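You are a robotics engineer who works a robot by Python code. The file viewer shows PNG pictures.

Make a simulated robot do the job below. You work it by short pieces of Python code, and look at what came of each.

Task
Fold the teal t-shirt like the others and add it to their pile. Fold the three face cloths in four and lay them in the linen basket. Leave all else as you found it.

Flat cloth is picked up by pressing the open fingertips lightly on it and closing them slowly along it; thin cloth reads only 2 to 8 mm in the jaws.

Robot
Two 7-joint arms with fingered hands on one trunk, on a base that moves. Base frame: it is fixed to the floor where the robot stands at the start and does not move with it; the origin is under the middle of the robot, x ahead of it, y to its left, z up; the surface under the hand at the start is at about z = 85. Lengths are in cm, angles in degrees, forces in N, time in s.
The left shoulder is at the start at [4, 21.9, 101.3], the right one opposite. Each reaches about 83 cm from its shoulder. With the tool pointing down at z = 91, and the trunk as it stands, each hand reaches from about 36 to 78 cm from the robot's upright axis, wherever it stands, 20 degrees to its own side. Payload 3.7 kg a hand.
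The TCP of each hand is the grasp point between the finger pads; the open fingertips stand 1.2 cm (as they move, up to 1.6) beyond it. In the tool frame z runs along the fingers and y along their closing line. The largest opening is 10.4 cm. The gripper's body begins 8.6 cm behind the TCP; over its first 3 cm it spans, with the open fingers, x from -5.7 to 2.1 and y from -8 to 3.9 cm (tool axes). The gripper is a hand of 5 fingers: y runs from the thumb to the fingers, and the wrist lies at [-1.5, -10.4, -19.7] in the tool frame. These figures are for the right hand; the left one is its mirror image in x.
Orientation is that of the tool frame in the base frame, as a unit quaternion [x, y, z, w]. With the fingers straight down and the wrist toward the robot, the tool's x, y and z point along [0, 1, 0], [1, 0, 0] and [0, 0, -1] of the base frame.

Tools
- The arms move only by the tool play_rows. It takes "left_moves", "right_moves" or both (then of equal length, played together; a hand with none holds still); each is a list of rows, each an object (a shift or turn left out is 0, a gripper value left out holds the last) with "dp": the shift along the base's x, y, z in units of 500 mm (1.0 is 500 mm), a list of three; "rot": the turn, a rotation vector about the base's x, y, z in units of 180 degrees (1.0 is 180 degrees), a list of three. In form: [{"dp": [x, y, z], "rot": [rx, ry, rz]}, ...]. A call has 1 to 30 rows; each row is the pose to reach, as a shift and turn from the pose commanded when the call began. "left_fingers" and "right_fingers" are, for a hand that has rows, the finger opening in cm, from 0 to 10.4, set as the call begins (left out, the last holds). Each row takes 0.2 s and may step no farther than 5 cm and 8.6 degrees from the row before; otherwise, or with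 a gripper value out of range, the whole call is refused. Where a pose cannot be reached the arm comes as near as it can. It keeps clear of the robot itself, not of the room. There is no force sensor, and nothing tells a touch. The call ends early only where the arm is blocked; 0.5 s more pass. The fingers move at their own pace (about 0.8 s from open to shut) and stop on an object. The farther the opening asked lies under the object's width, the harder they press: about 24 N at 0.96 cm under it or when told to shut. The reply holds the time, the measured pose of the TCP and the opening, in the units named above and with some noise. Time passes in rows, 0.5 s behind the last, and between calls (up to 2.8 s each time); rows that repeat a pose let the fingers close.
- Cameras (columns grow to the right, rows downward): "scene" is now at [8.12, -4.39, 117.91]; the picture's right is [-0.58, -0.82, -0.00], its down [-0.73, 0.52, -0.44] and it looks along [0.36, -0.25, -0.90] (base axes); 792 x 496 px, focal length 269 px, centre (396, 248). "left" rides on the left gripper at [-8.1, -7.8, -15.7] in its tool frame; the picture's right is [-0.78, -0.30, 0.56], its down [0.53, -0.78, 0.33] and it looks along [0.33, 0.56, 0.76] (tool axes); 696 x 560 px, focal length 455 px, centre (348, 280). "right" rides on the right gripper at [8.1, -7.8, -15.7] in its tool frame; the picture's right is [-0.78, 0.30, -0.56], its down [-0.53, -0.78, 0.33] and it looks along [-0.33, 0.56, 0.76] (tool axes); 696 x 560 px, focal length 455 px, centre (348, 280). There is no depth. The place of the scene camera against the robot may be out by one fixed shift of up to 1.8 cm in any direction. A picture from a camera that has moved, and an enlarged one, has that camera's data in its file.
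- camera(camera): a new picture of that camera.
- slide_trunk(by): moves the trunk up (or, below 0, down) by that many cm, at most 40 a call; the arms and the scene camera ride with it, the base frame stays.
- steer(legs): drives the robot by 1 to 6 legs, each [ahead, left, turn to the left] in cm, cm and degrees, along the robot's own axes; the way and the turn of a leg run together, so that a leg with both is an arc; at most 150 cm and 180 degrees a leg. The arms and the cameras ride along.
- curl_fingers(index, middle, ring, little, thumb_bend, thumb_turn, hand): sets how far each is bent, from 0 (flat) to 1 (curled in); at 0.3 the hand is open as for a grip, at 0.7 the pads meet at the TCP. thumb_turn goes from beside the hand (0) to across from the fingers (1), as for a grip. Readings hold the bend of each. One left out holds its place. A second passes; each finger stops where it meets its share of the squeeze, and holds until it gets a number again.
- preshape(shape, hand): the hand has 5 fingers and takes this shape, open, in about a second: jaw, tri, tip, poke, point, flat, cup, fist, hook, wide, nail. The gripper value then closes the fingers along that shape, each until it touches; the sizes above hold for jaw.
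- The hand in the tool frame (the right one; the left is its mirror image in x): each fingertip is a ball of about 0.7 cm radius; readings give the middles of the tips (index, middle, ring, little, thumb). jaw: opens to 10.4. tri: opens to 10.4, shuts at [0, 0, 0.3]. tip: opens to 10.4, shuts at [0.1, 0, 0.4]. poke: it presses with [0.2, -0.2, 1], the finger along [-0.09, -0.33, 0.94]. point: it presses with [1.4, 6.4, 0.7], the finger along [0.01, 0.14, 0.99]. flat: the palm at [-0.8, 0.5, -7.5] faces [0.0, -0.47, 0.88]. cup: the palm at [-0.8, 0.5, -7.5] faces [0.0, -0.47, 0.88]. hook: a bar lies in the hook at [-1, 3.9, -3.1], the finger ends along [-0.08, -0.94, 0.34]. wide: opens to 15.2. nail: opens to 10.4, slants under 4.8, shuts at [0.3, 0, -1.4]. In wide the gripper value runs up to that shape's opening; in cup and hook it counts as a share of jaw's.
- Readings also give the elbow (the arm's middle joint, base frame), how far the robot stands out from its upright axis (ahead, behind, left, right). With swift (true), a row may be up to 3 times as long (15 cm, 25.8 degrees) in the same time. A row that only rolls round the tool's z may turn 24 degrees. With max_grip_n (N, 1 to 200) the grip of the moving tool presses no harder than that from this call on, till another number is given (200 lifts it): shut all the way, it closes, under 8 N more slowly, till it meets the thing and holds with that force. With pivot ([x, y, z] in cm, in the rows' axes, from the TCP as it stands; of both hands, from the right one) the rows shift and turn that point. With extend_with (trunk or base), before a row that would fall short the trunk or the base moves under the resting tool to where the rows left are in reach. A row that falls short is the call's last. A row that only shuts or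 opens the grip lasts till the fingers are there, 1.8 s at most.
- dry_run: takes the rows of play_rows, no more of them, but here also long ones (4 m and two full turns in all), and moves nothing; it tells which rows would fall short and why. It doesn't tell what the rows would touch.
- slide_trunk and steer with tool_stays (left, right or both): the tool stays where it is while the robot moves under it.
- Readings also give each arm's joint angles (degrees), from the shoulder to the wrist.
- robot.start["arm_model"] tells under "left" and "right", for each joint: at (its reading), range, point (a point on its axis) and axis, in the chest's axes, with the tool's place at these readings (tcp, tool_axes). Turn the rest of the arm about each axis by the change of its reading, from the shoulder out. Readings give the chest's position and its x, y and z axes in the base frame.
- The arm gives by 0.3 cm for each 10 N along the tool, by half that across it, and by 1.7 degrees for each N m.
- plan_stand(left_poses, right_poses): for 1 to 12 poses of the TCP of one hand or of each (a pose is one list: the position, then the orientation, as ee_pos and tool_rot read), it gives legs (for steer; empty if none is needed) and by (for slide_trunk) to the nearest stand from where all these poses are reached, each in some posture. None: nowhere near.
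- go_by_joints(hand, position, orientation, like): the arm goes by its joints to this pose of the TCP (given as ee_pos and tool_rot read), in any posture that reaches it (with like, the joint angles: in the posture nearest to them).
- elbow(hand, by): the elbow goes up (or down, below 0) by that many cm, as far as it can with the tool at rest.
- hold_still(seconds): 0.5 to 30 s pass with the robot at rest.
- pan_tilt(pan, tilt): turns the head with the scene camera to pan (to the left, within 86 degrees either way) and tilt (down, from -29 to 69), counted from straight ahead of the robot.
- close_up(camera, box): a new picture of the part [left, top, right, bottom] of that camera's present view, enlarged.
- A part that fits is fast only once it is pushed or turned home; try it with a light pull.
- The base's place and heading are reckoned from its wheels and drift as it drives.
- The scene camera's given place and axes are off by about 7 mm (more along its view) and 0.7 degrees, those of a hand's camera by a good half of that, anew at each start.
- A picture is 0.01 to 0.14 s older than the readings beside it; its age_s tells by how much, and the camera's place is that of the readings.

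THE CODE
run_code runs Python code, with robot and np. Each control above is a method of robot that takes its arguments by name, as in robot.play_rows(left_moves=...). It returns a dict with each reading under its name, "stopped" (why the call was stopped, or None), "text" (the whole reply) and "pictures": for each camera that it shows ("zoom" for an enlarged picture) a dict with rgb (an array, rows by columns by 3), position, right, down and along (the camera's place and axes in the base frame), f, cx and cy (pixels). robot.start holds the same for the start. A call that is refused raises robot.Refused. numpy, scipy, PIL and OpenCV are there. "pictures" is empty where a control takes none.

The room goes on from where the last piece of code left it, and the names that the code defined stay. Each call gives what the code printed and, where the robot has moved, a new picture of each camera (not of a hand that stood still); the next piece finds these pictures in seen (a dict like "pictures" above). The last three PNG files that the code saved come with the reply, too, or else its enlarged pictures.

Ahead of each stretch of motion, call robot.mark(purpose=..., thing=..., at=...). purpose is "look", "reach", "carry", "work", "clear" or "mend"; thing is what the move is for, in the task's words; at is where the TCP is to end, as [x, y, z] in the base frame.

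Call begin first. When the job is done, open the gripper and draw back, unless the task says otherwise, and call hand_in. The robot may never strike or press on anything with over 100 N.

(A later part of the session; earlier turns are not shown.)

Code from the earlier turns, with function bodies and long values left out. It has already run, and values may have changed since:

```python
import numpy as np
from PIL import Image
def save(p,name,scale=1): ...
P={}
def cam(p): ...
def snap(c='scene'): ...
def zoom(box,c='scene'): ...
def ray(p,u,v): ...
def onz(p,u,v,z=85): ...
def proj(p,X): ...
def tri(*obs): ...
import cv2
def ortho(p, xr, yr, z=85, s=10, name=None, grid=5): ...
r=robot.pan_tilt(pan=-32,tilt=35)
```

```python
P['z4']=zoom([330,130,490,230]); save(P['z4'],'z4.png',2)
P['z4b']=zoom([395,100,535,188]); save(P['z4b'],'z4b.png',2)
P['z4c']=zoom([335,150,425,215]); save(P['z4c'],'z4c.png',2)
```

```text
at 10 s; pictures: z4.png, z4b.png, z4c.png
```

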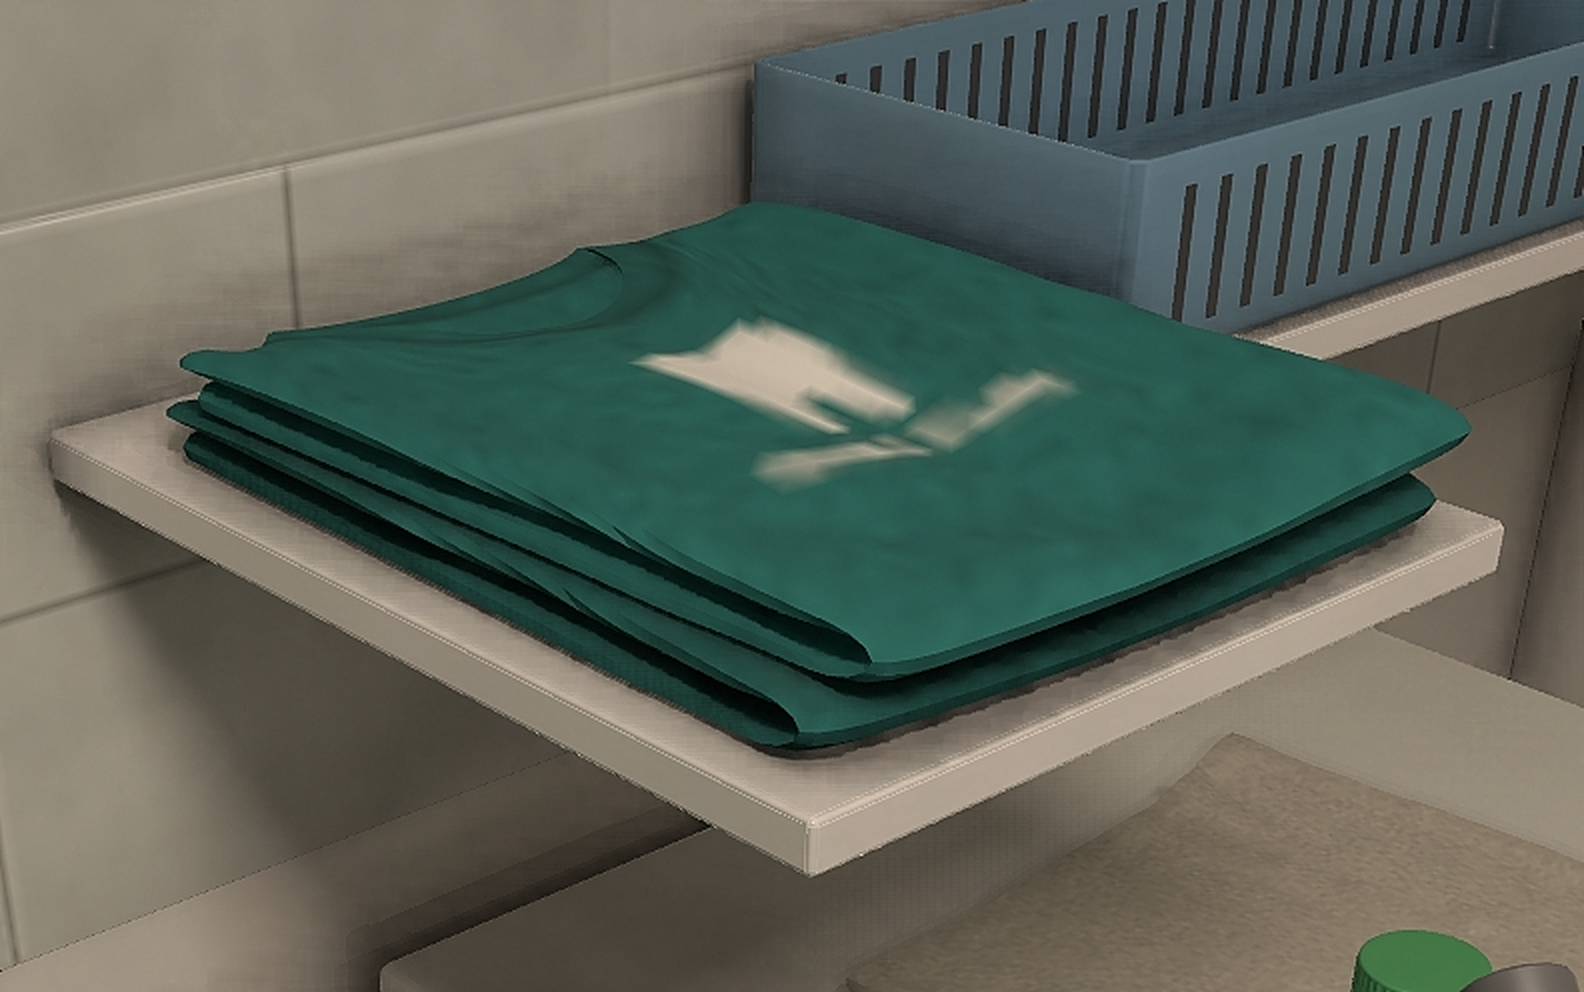

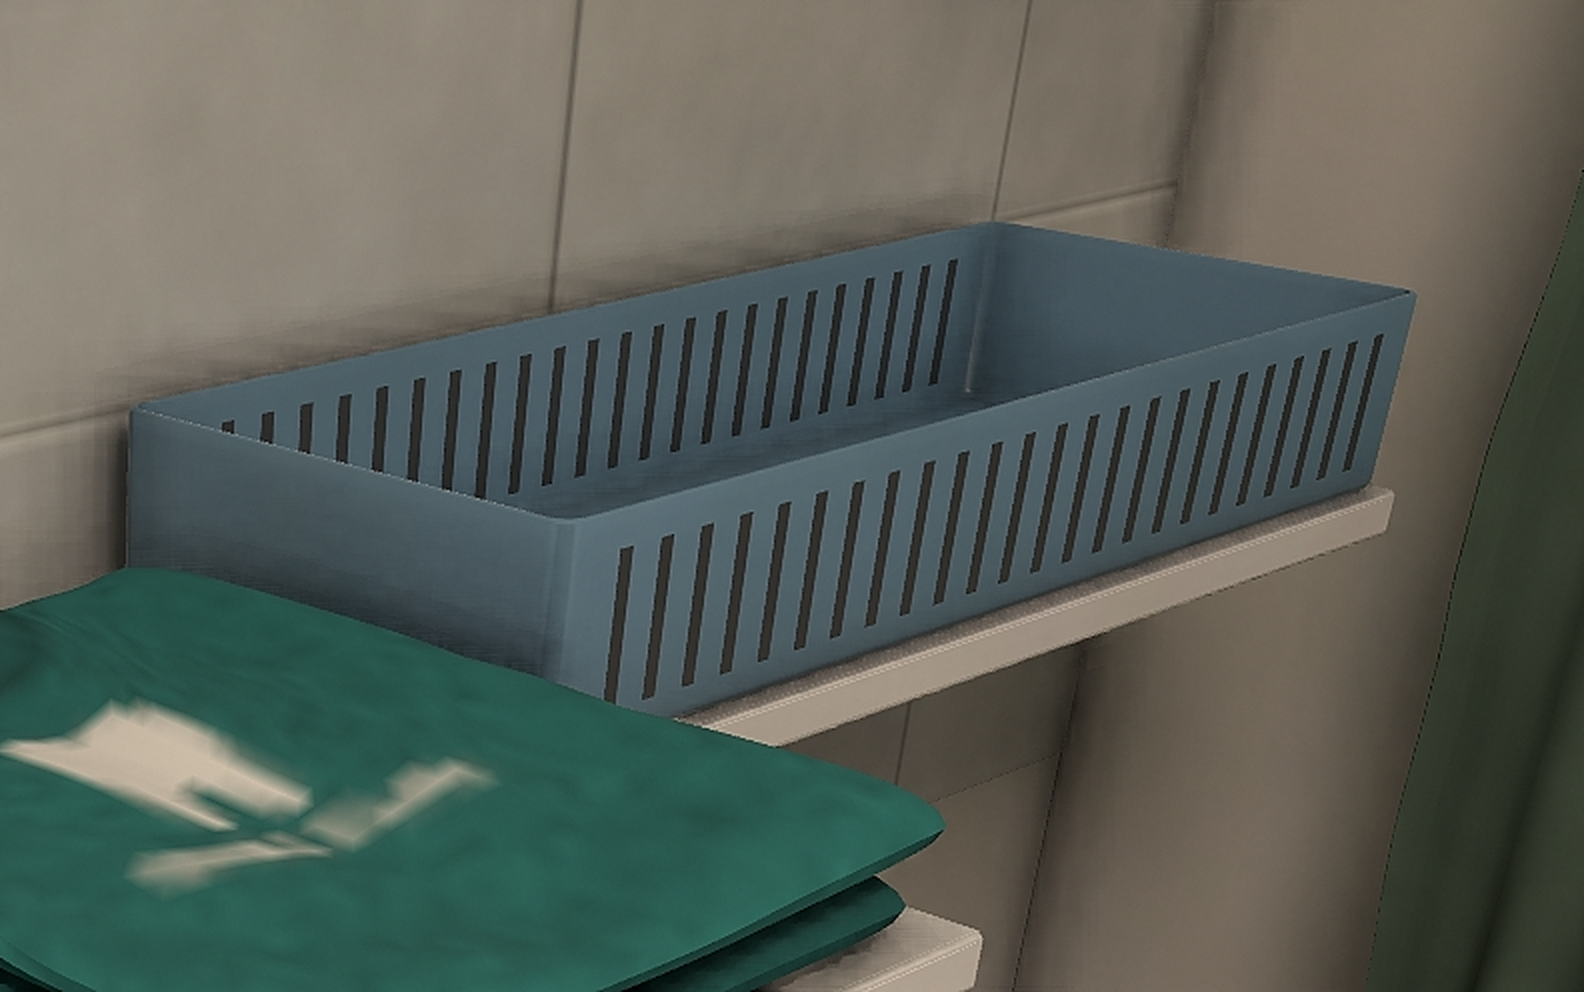

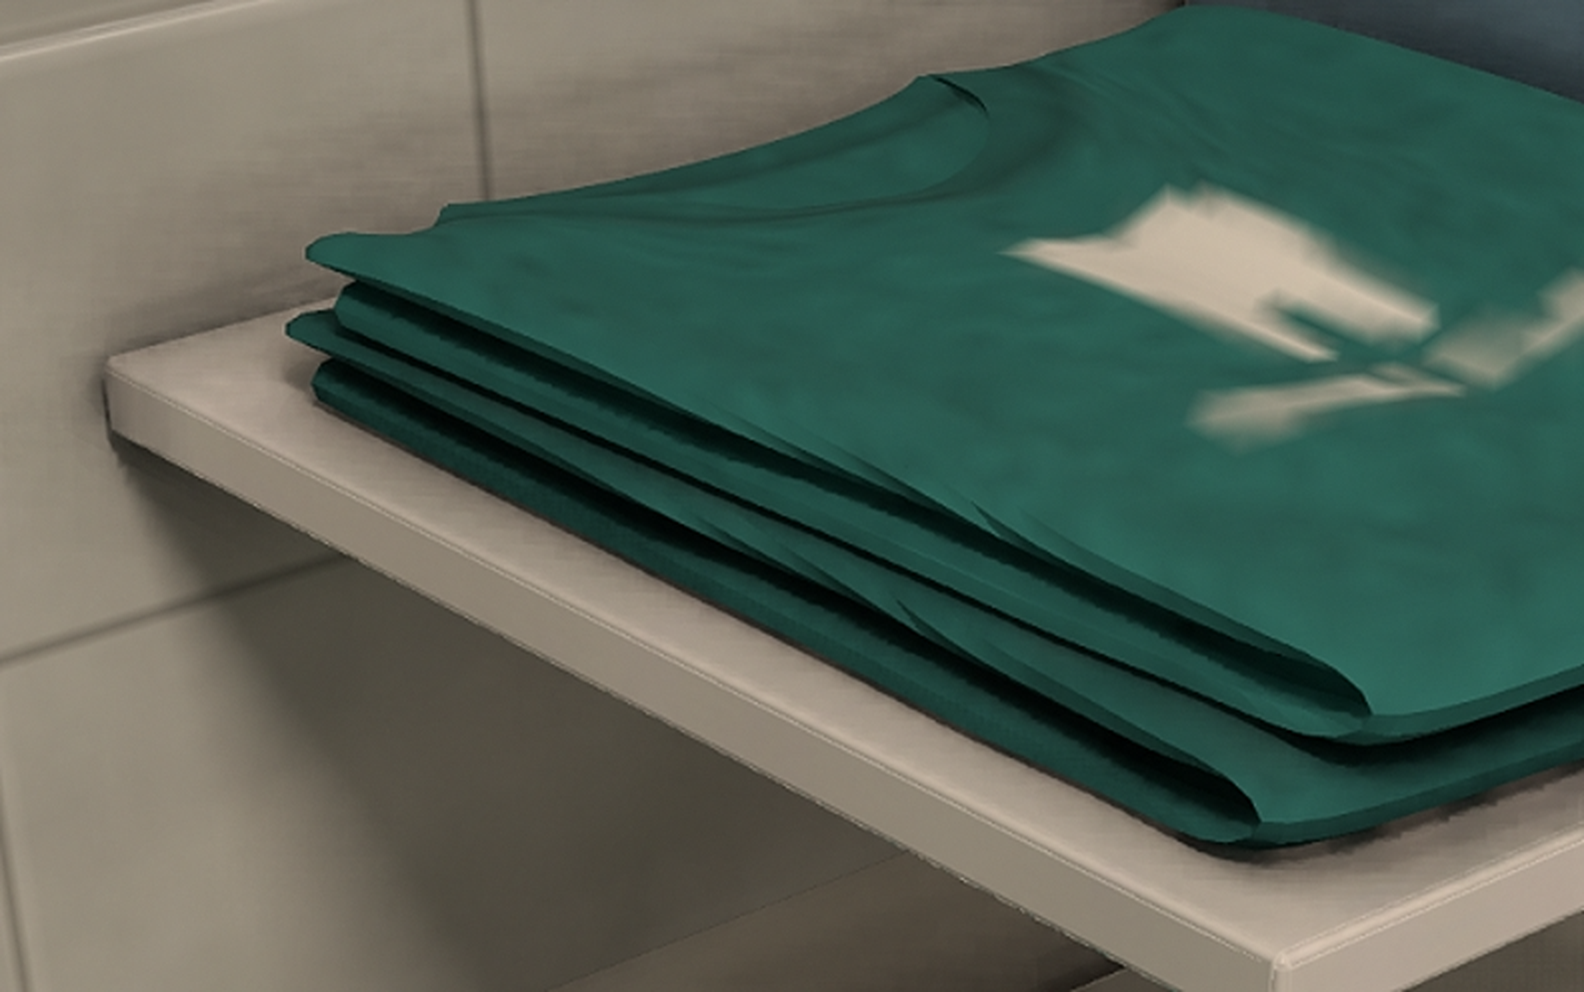

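```python
r=robot.pan_tilt(pan=5,tilt=56)
P['s5']=snap(); save(P['s5'],'s5.png',2); print(cam(P['s5']))
P['l5']=snap('left');P['r5']=snap('right')
R5=r
```

```text
{'position': array([ 10.82,   0.58, 139.86]), 'right': array([ 0.087, -0.996, -0.001]), 'down': array([-0.826, -0.071, -0.559]), 'along': array([ 0.557,  0.05 , -0.829]), 'f': np.float64(269.0), 'cx': np.float64(396.0), 'cy': np.float64(248.0), 'age_s': np.float64(0.033), 'rgb': None}
at 12 s; pictures: scene, s5.png
```

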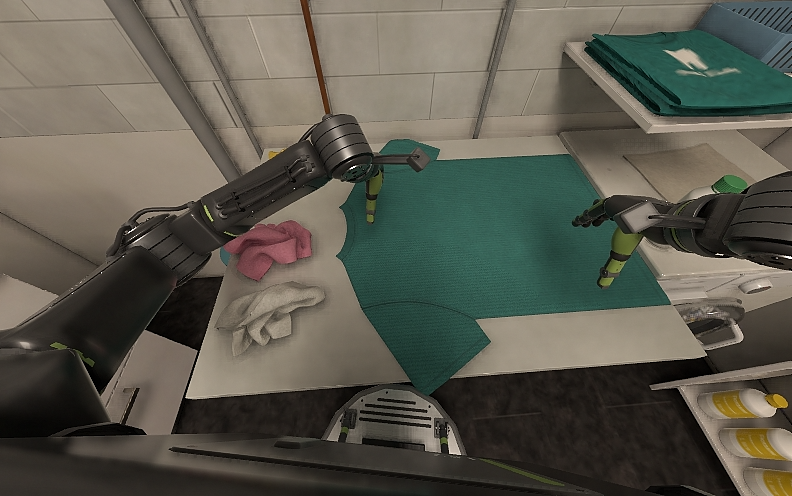

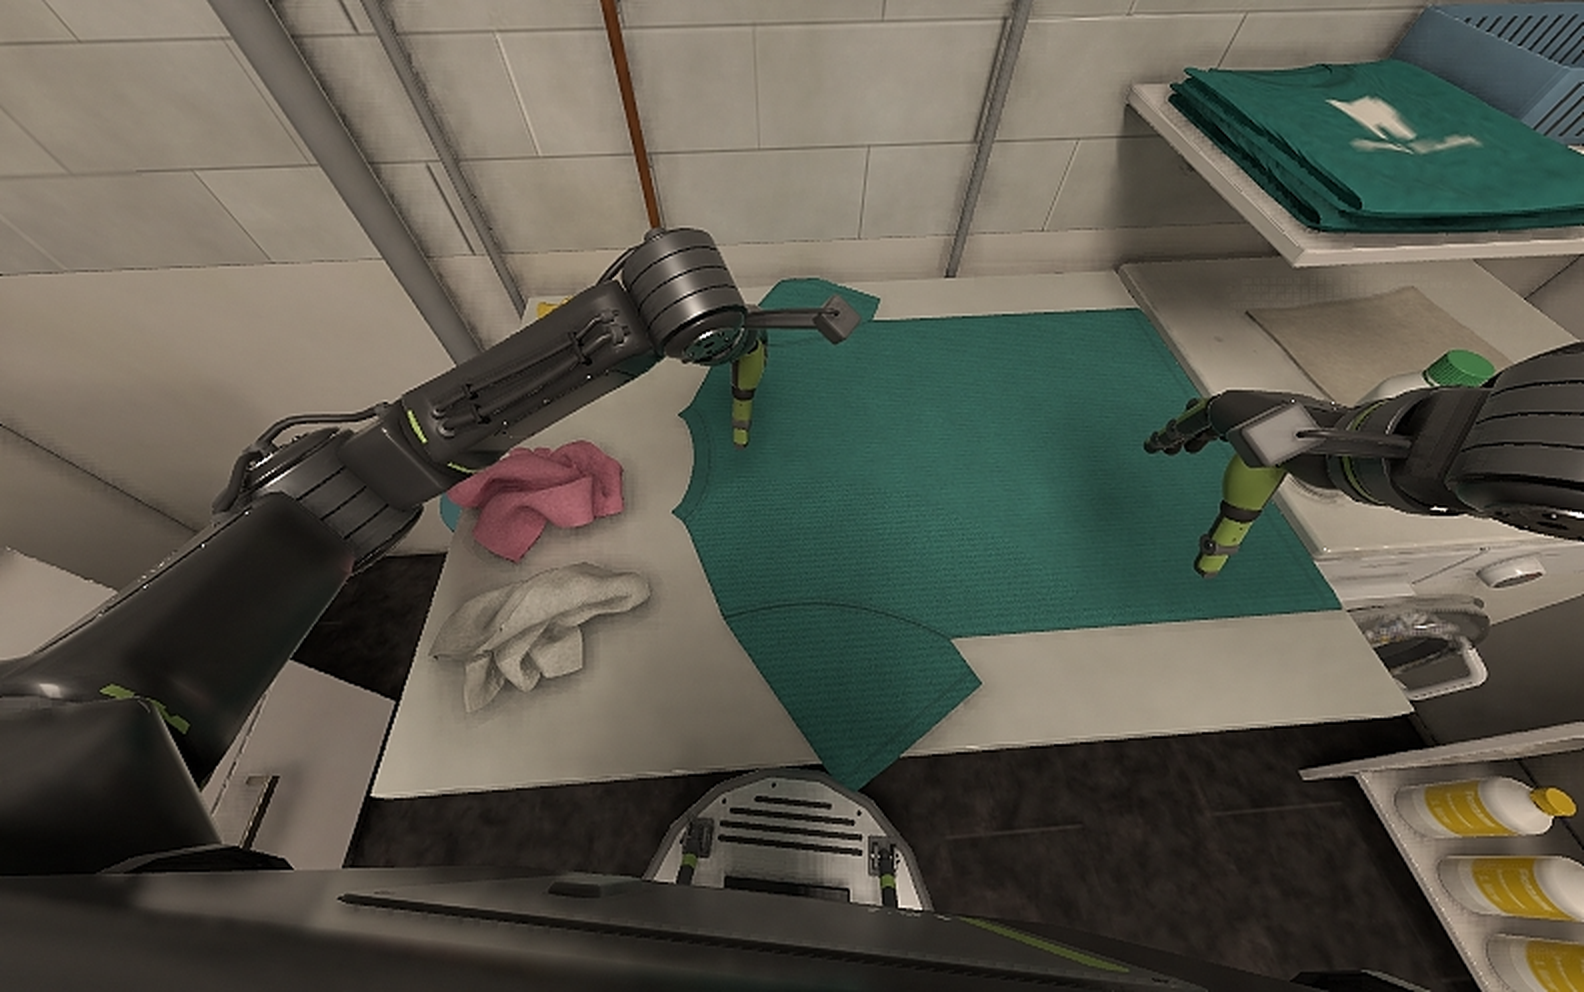

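```python
P['z5a']=zoom([170,200,370,410]); save(P['z5a'],'z5a.png',2)
P['z5b']=zoom([320,120,520,410]); save(P['z5b'],'z5b.png',2)
P['z5c']=zoom([540,0,792,160]); save(P['z5c'],'z5c.png',2)
for k in ('z5a','z5b','z5c'): print(P[k]['rgb'].shape,P[k]['f'],P[k]['cx'],P[k]['cy'])
```

```text
(496, 792, 3) 635.4 693.6 113.4
(496, 792, 3) 460.1 355.0 218.9
(496, 792, 3) 833.9 -435.6 768.8
at 12 s; pictures: z5a.png, z5b.png, z5c.png
```

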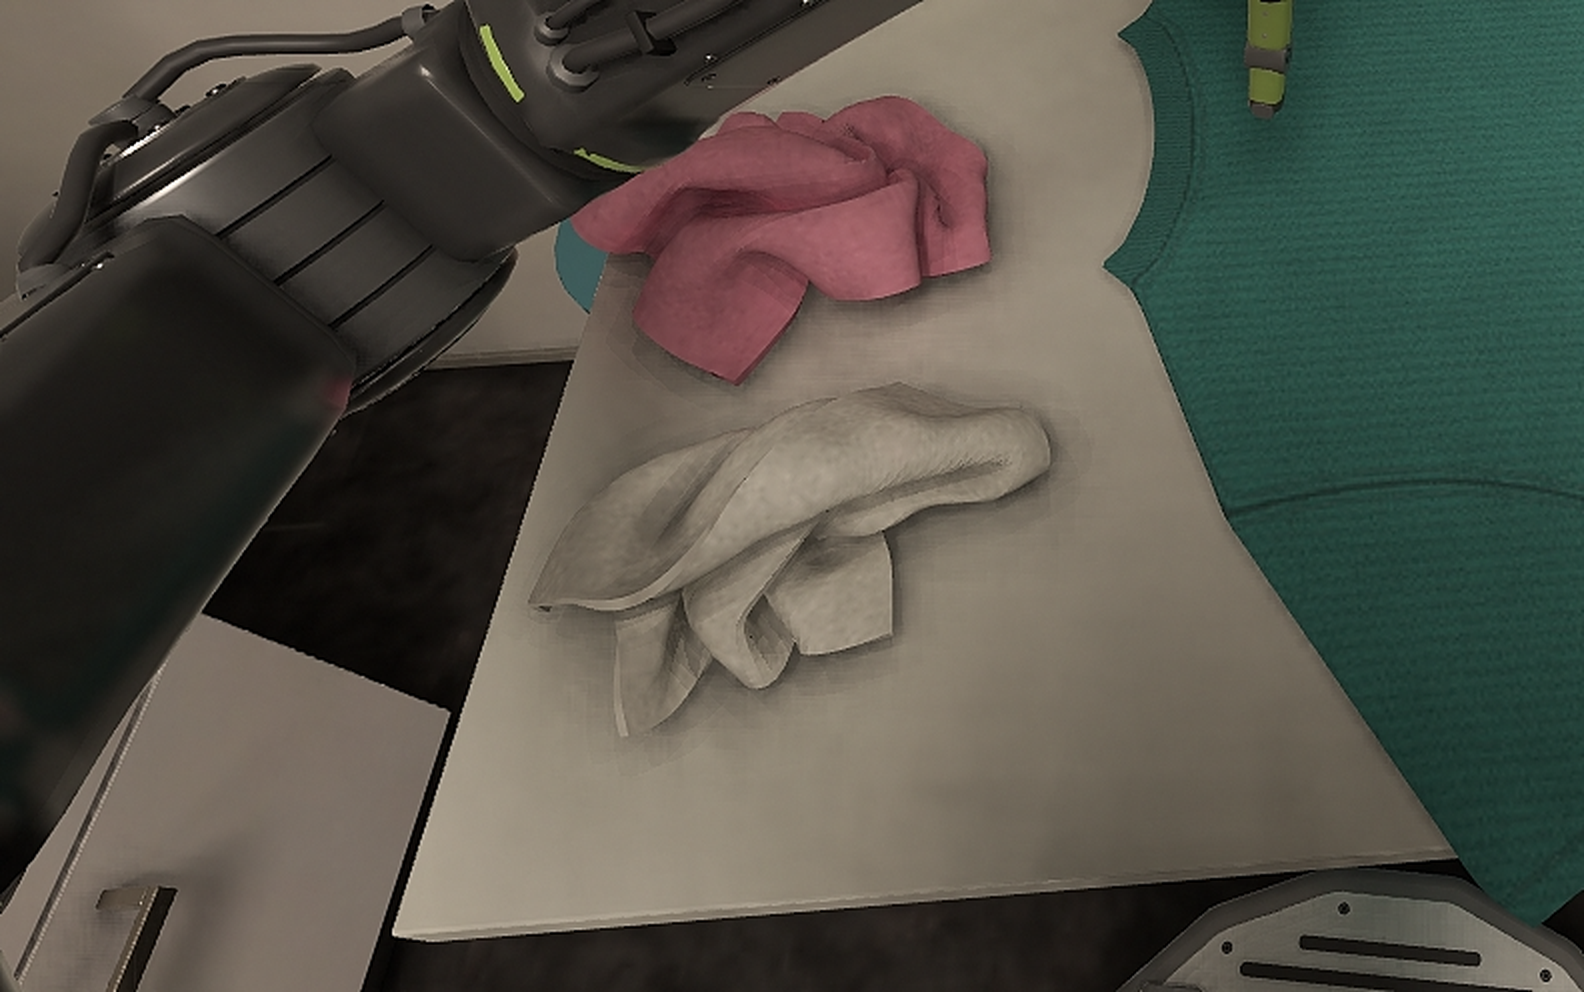

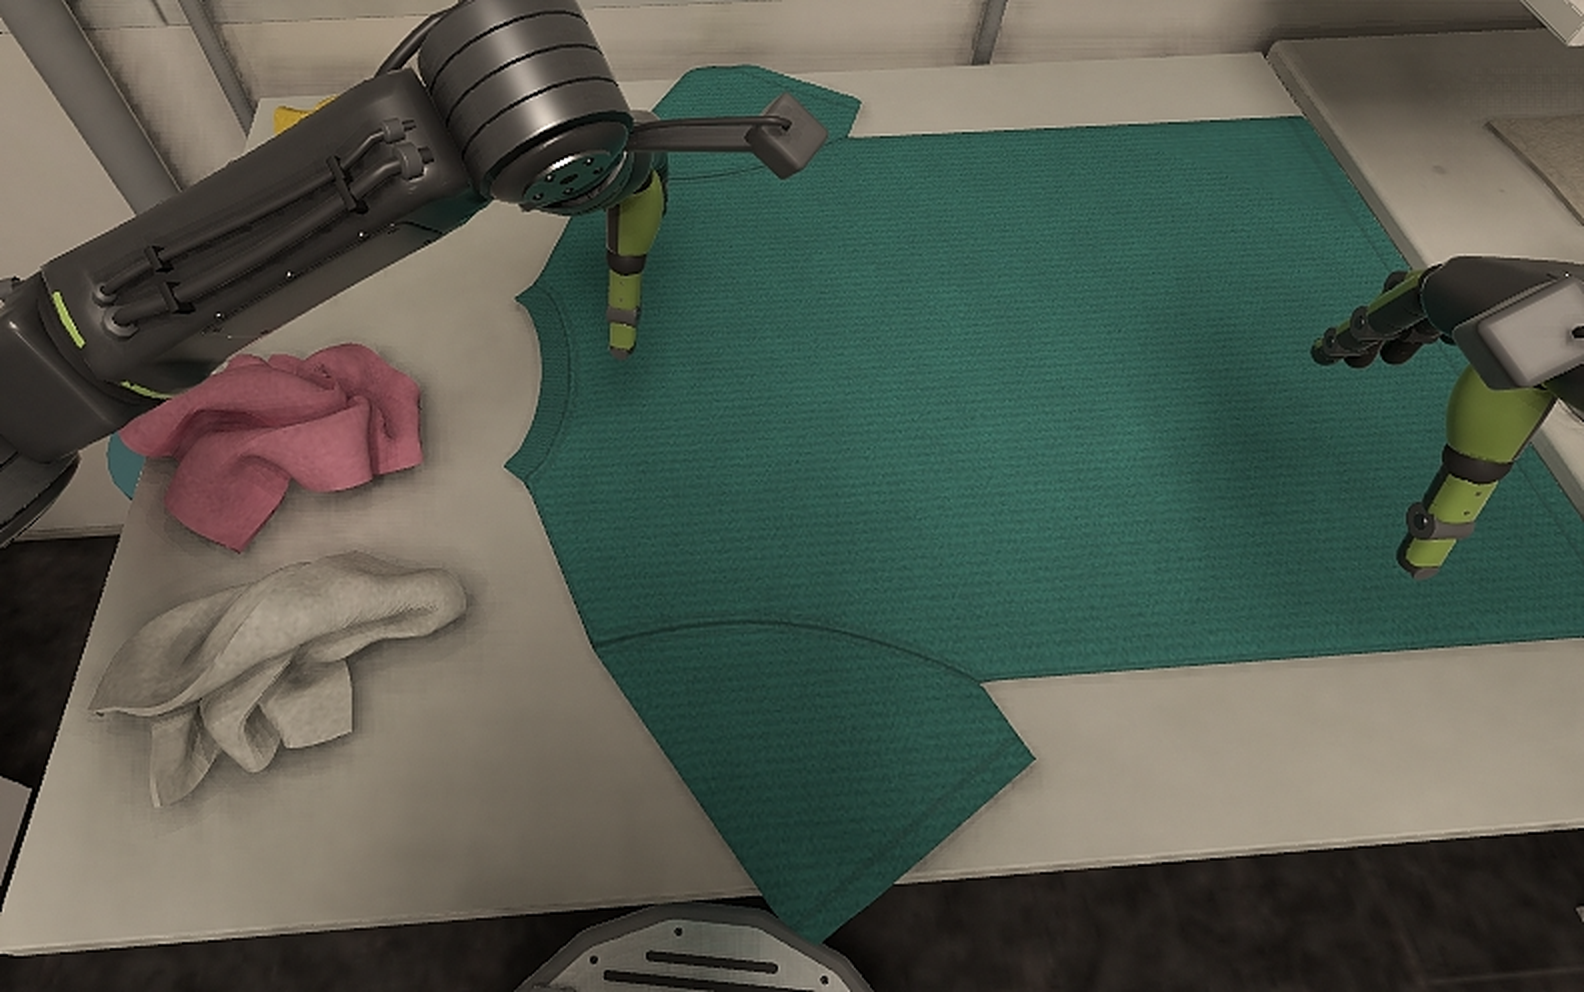

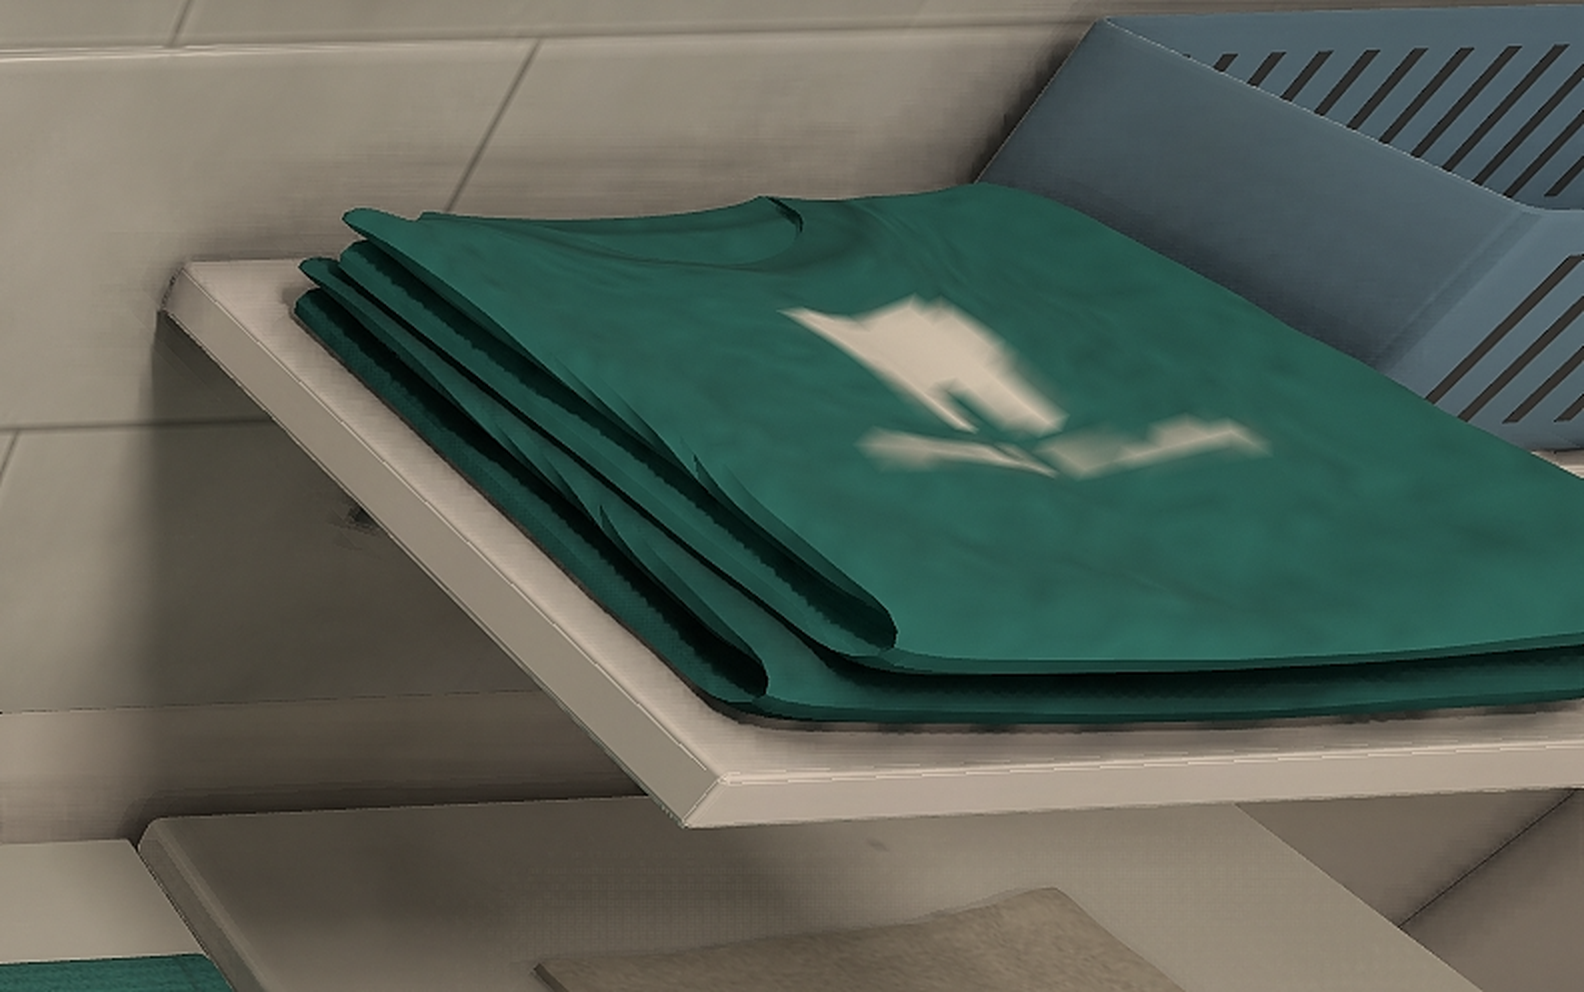

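```python
from scipy.optimize import least_squares
from scipy.spatial.transform import Rotation as Rot
OB={
'A':[('s0',101,242.5,1),('s1',582,646,2),('s3',989,524,2),('s4',343,961,2),('z5a',1103,265,2),('z5b',504,467,2)],
'B':[('s0',63,176,1),('s1',605,532,2),('s3',1045,434,2),('s4',321,812,2),('z5a',1118,36,2),('z5b',515,298,2)],
'C':[('s0',356,194,1),('s1',1000,800,2),('s4',750,879,2),('z5b',982,682,2)],
'D':[('s0',387,204,1),('s1',1069,875,2),('s4',797,904,2),('z5b',1036,759,2)],
'E':[('s0',192,49,1),('s1',832,435,2),('s3',1397,451,2),('s4',543,586,2),('z5b',848,138,2),('l0',909,27,2)],
'F':[('s0',190,35,1),('s1',837,417,2),('s3',1419,433,2),('s4',543,563,2),('z5b',861,102,2)],
'G':[('s1',1107,415,2),('s2',337,301,1),('s4',765,485,2),('z5b',1303,116,2),('r0',965,295,2),('z5c',205,954,2)],
'H':[('s0',520,70,1),('s1',1515,707,2),('s2',480,366,1),('s4',992,638,2),('s5',1342,609,2),('r0',938,1094,2)],
'I':[('s0',569,94,1),('s4',1068,688,2),('s5',1413,711,2)],
'J':[('s1',1070,387,2),('s4',735,463,2),('z5b',1262,53,2),('z5c',129,840,2),('r0',968,205,2)],
'K':[('s1',1287,284,2),('z4',813,822,2),('z5c',722,777,2),('r0',1353,265,2)],
'K2':[('s1',1281,304,2),('z4',811,875,2),('z5c',686,828,2),('r0',1306,295,2)],
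'L':[('s1',1048,219,2),('z2',37,264,1),('z4',52,436,2),('z5c',185,263,2)],
'M':[('s1',1279,154,2),('z2',391,125,1),('z4',757,63,2),('z5c',1102,19,2)],
'N':[('s1',1431,164,2),('z2',567,140,1),('z4',1138,161,2),('z5c',1535,210,2)],
'O':[('z2',332,212,1),('z4',633,361,2),('z5c',780,311,2),('s1',1250,200,2)],
'Q':[('s0',192,282,1),('s1',646,801,2),('s3',1000,683,2),('z5a',1228,515,2),('z5b',594,647,2)],
}
Rd=np.array([[0,1,0],[1,0,0],[0,0,-1.]])
def tipw(pos,t): return np.array(pos)+Rd@np.array(t)
Lp0=[51.70,7.52,96.68];Rp0=[38.59,-30.4,101.73];Lp1=[51.65,7.64,96.45];Rp1=[38.54,-30.39,101.7]
lt=[0.03,-5.91,0.27];rt=[0.04,-5.88,0.17];ri=[0.51,5.85,0.29];li=[-0.59,5.77,0.34]
KN=[('z5b',621,347,2,tipw(Lp1,lt)),('z5b',1419,562,2,tipw(Rp1,rt)),('z5b',1325,350,2,tipw(Rp1,ri)),
('s1',673,524,2,tipw(Lp0,lt)),('s1',1378,610,2,tipw(Rp0,rt)),('s1',1212,476,2,tipw(Rp0,ri)),('s3',1169,461,2,tipw(Lp0,lt)),('s4',402,815,2,tipw(Lp1,lt)),('s4',884,679,2,tipw(Rp1,rt)),
('l0',655,503,2,tipw(robot.start['left_ee_pos'],li)),('l0',812,1025,2,tipw(robot.start['left_ee_pos'],lt)),('r0',738,520,2,tipw(robot.start['right_ee_pos'],ri)),('r0',575,1066,2,tipw(robot.start['right_ee_pos'],rt))]
def kind(k): return 'left' if k[0]=='l' else 'right' if k[0]=='r' else 'scene'
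def corr(p,c,head=0):
    M=np.stack([p['right'],p['down'],p['along']],1)
    u,_,vt=np.linalg.svd(M);M=u@vt
    M2=M@Rot.from_rotvec(np.radians(c[3:6])).as_matrix()
    pos=np.array(p['position'])+M@c[:3]
    if len(c)>6: pos=pos+Rot.from_euler('z',head,degrees=True).apply(c[6:9])
    q=dict(p);q.update(position=pos,right=M2[:,0],down=M2[:,1],along=M2[:,2]);return q
names=list(OB)
X0=np.array([tri(*[(P[k],u/s,v/s) for k,u,v,s in OB[n]])[0] for n in names])
def unpack(x): return {'scene':x[:9],'left':x[9:15],'right':x[15:21]},x[21:].reshape(-1,3)
def res(x,show=False):
    C,X=unpack(x);out=[];cc={k:corr(P[k],C[kind(k)]) for k in P}
    for n,Xi in zip(names,X):
        for k,u,v,s in OB[n]:
            e=(proj(cc[k],Xi)-[u/s,v/s])/(0.6*max(1,P[k]['f']/600));out+=list(e)
            if show and np.abs(e).max()>2: print(n,k,e)
    for k,u,v,s,Xk in KN:
        d=np.linalg.norm(Xk-cc[k]['position']);e=(proj(cc[k],Xk)-[u/s,v/s])*d/P[k]['f']/0.25;out+=list(e)
        if show: print('tip',k,np.round(e*0.25,2))
    out+=list(C['scene'][:3]/[0.5,0.5,0.9])+list(C['scene'][3:6]/0.6)+list(C['scene'][6:]/1.0)
    for h in('left','right'): out+=list(C[h][:3]/0.35)+list(C[h][3:]/0.35)
    zs=np.array([X[names.index(n),2] for n in 'ABCDEFGHQ']);out+=list((zs-zs.mean())/0.15)
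    return np.array(out)
sol=least_squares(res,np.r_[np.zeros(21),X0.ravel()],loss='soft_l1')
CAL,X=unpack(sol.x);res(sol.x,True)
print({k:np.round(v,2) for k,v in CAL.items()},sol.cost)
PT=dict(zip(names,X))
for n in names: print(n,np.round(PT[n],1))
```

```text
G s2 [ 4.61446042 -1.18215427]
N z2 [-2.20585371  0.38845937]
O z2 [-2.12738667 -0.03879434]
O s1 [-14.68962031   0.24966473]
Q s1 [-0.24716915 -3.06595748]
Q s3 [-0.2054285   2.44208434]
tip z5b [-0.14  0.03]
tip z5b [-0.01 -0.29]
tip z5b [0.33 0.13]
tip s1 [-0.16  0.05]
tip s1 [-0.23 -0.24]
tip s1 [0.07 0.21]
tip s3 [ 0.01 -0.06]
tip s4 [0.34 0.35]
tip s4 [0.08 0.08]
tip l0 [-0.09  0.15]
tip l0 [-0.15 -0.02]
tip r0 [0.15 0.09]
tip r0 [ 0.24 -0.26]
{'scene': array([ 0.45, -0.3 ,  0.99, -0.16,  0.  , -0.04,  0.06, -0.98, -0.93]), 'left': array([-0.07,  0.05, -0.14,  0.12,  0.16,  0.17]), 'right': array([-0.09, -0.45,  0.3 , -0.07, -0.03, -0.03])} 61.25101765447212
A [43.8 16.2 85. ]
B [58.9 18.6 85.1]
C [ 31.3 -15.1  85. ]
D [ 27.1 -17.8  85.1]
E [80.2 -7.  85.2]
F [85.4 -8.2 85.3]
G [ 86.9 -48.2  85.1]
H [ 38.2 -56.1  85. ]
I [ 28.1 -57.9  85. ]
J [ 95.9 -46.5  85.4]
K [ 62.1 -43.9 109.6]
K2 [ 61.9 -43.9 108.1]
L [ 99.5 -37.9 109.6]
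M [103.6 -69.9 117.1]
N [ 85.2 -73.7 117. ]
O [ 85.5 -53.  113.4]
Q [31.5  8.  85. ]
at 12 s; pictures: none, as the robot has not moved
```

```python
TH=9.3
RT=Rot.from_euler('z',TH,degrees=True)
def W(p): return RT.apply(np.array(p,float))      # table axes -> base
def T(p): return RT.inv().apply(np.array(p,float)) # base -> table axes
HEAD=0.0
def fix(p,k='scene',head=None):
    q=corr(p,CAL[k],HEAD if head is None else head)
    for a in('position','right','down','along'): q[a]=T(q[a])
    return q
Q={k:fix(P[k],kind(k)) for k in P}
for n in names: print(n,np.round(T(PT[n]),1))
ortho(Q['s5'],(10,105),(-75,55),z=85.1,s=11,name='o1.png')
ortho(Q['z4'],(48,100),(-100,-45),z=113.4,s=18,name='o2.png')
for nm,u,v,z in [('shelf fr',1502,525,109.6),('pile fl',870,660,113.2),('pile fr',1470,425,113.2),('pile bl',182,360,113.4),('pile br',760,205,113.4),('low fl',795,738,111.0),('low fr',1435,497,111.0)]:
    print(nm,onz(Q['z4'],u/2,v/2,z))
for nm,u,v in [('bl',133,405),('br',995,223),('fr',1415,292),('fl',565,521)]:
    print('basket',nm,onz(Q['z4b'],u/2,v/2,117.05))
print('pile fl',tri((Q['z4'],870/2,660/2),(Q['z5c'],893/2,645/2),(Q['z2'],442,280)))
print('pile bl',tri((Q['z4'],181/2,361/2),(Q['z5c'],343/2,218/2),(Q['z2'],103,218)))
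print('pile low fl',tri((Q['z4'],798/2,738/2),(Q['z5c'],766/2,692/2),(Q['z2'],409,320)))
print('collar l',tri((Q['z4'],270/2,333/2),(Q['z5c'],422/2,213/2)))
print('collar r',tri((Q['z4'],582/2,248/2),(Q['z5c'],766/2,197/2),(Q['z2'],312,198)))
```

```text
A [45.8  8.9 85. ]
B [61.1  8.8 85.1]
C [ 28.4 -20.   85. ]
D [ 23.9 -21.9  85.1]
E [ 78.  -19.9  85.2]
F [ 83.  -21.8  85.3]
G [ 78.  -61.6  85.1]
H [ 28.7 -61.5  85. ]
I [ 18.4 -61.6  85. ]
J [ 87.1 -61.4  85.4]
K [ 54.2 -53.4 109.6]
K2 [ 54.  -53.3 108.1]
L [ 92.1 -53.5 109.6]
M [ 90.9 -85.7 117.1]
N [ 72.2 -86.5 117. ]
O [ 75.8 -66.1 113.4]
Q [32.4  2.8 85. ]
shelf fr [ 54.  -84.1 109.6]
pile fl [ 54.7 -55.8 113.2]
pile fr [ 54.6 -82.1 113.2]
pile bl [ 85.6 -55.1 113.4]
pile br [ 86.1 -81.5 113.4]
low fl [ 55.9 -54.4 111. ]
low fr [ 54.9 -81.3 111. ]
basket bl [ 91.4 -86.1 117. ]
basket br [  90.8 -137.1  117. ]
basket fr [  71.5 -137.3  117. ]
basket fl [ 71.8 -85.9 117. ]
pile fl (array([ 55.1, -56.2, 113. ]), [0.02, 0.02, 0.04])
pile bl (array([ 86. , -55.3, 113.1]), [0.05, 0.08, 0.03])
pile low fl (array([ 56. , -54.6, 111. ]), [0.08, 0.12, 0.04])
collar l (array([ 90.7, -61.9, 111.6]), [0.0, 0.0])
collar r (array([ 90.1, -76.1, 112. ]), [0.1, 0.06, 0.16])
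at 12 s; pictures: o1.png, o2.png
```

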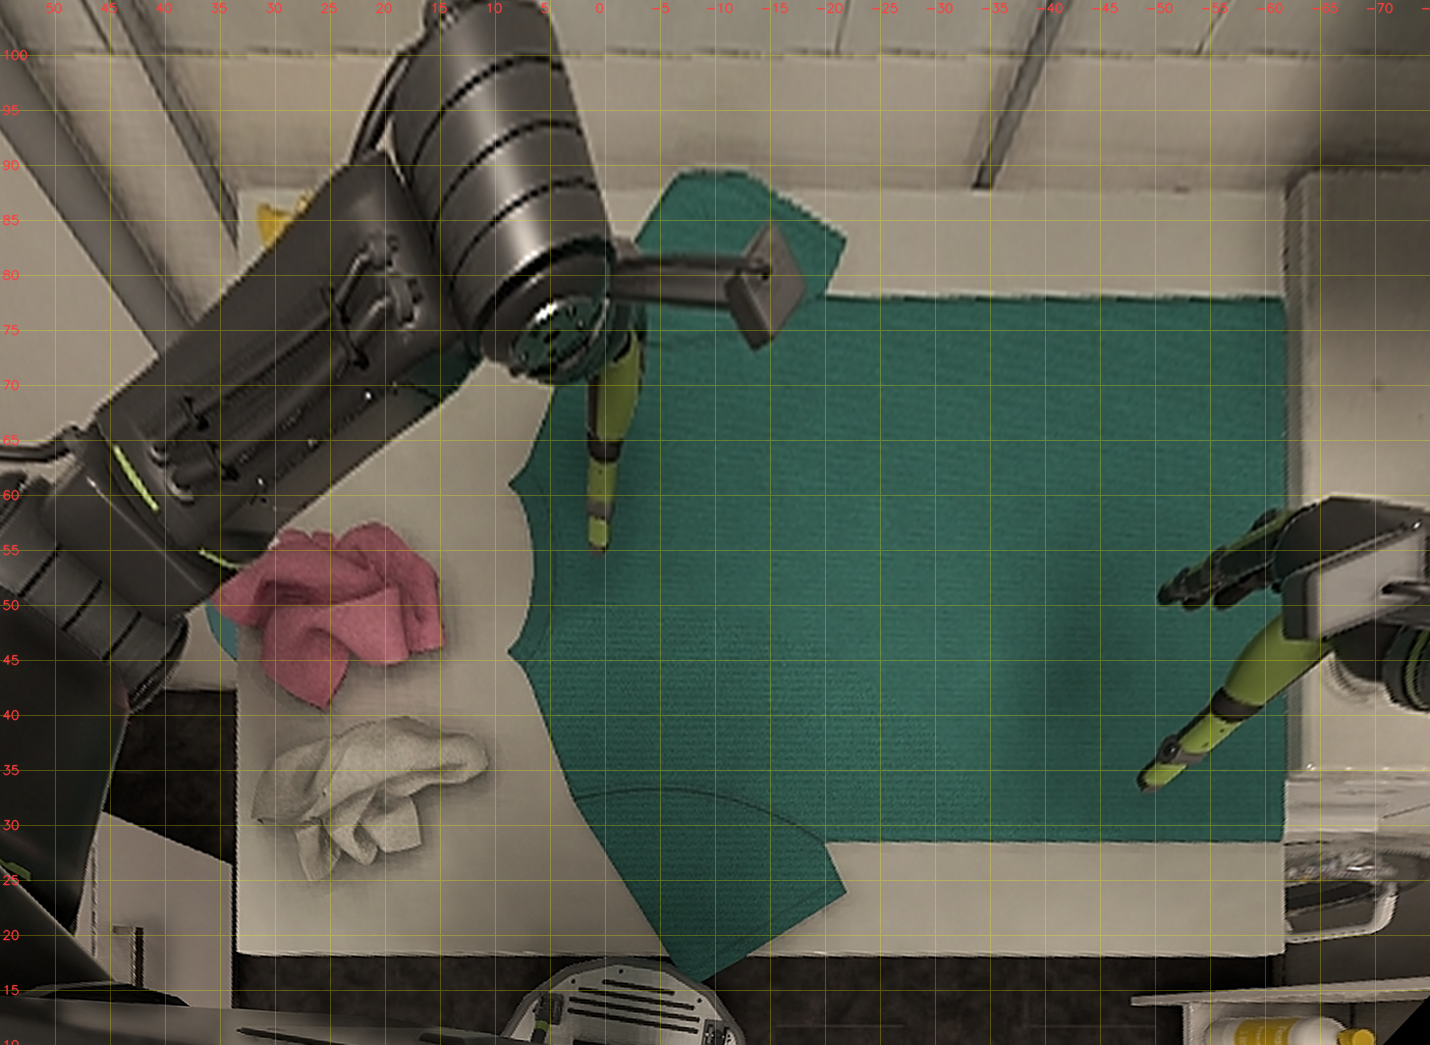

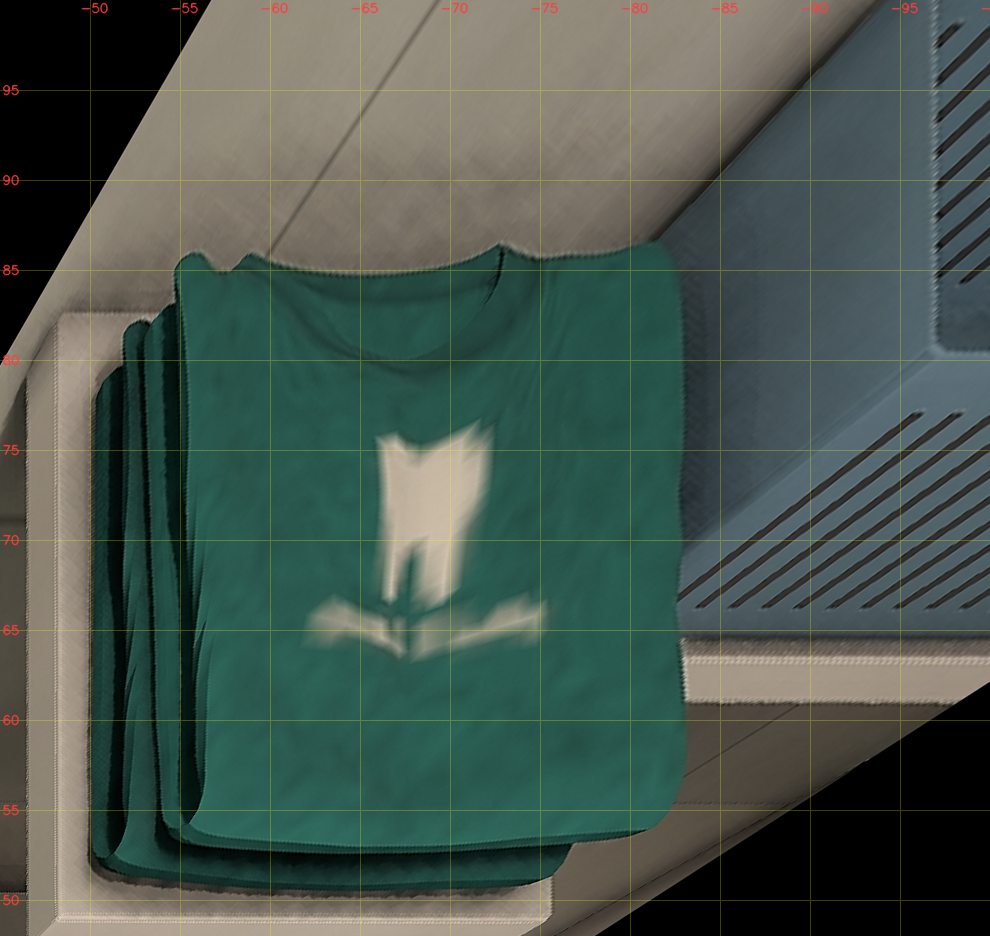

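```python
robot.mark(purpose="look",thing="free floor beside and behind the robot",at=[38.6,-30.3,101.7])
r=robot.pan_tilt(pan=-86,tilt=42)
P['s6']=snap(); save(P['s6'],'s6.png',2)
r=robot.pan_tilt(pan=86,tilt=42)
P['s7']=snap(); save(P['s7'],'s7.png',2)
Q['s6']=fix(P['s6']);Q['s7']=fix(P['s7'])
```

```text
at 17 s; pictures: scene, s6.png, s7.png
```

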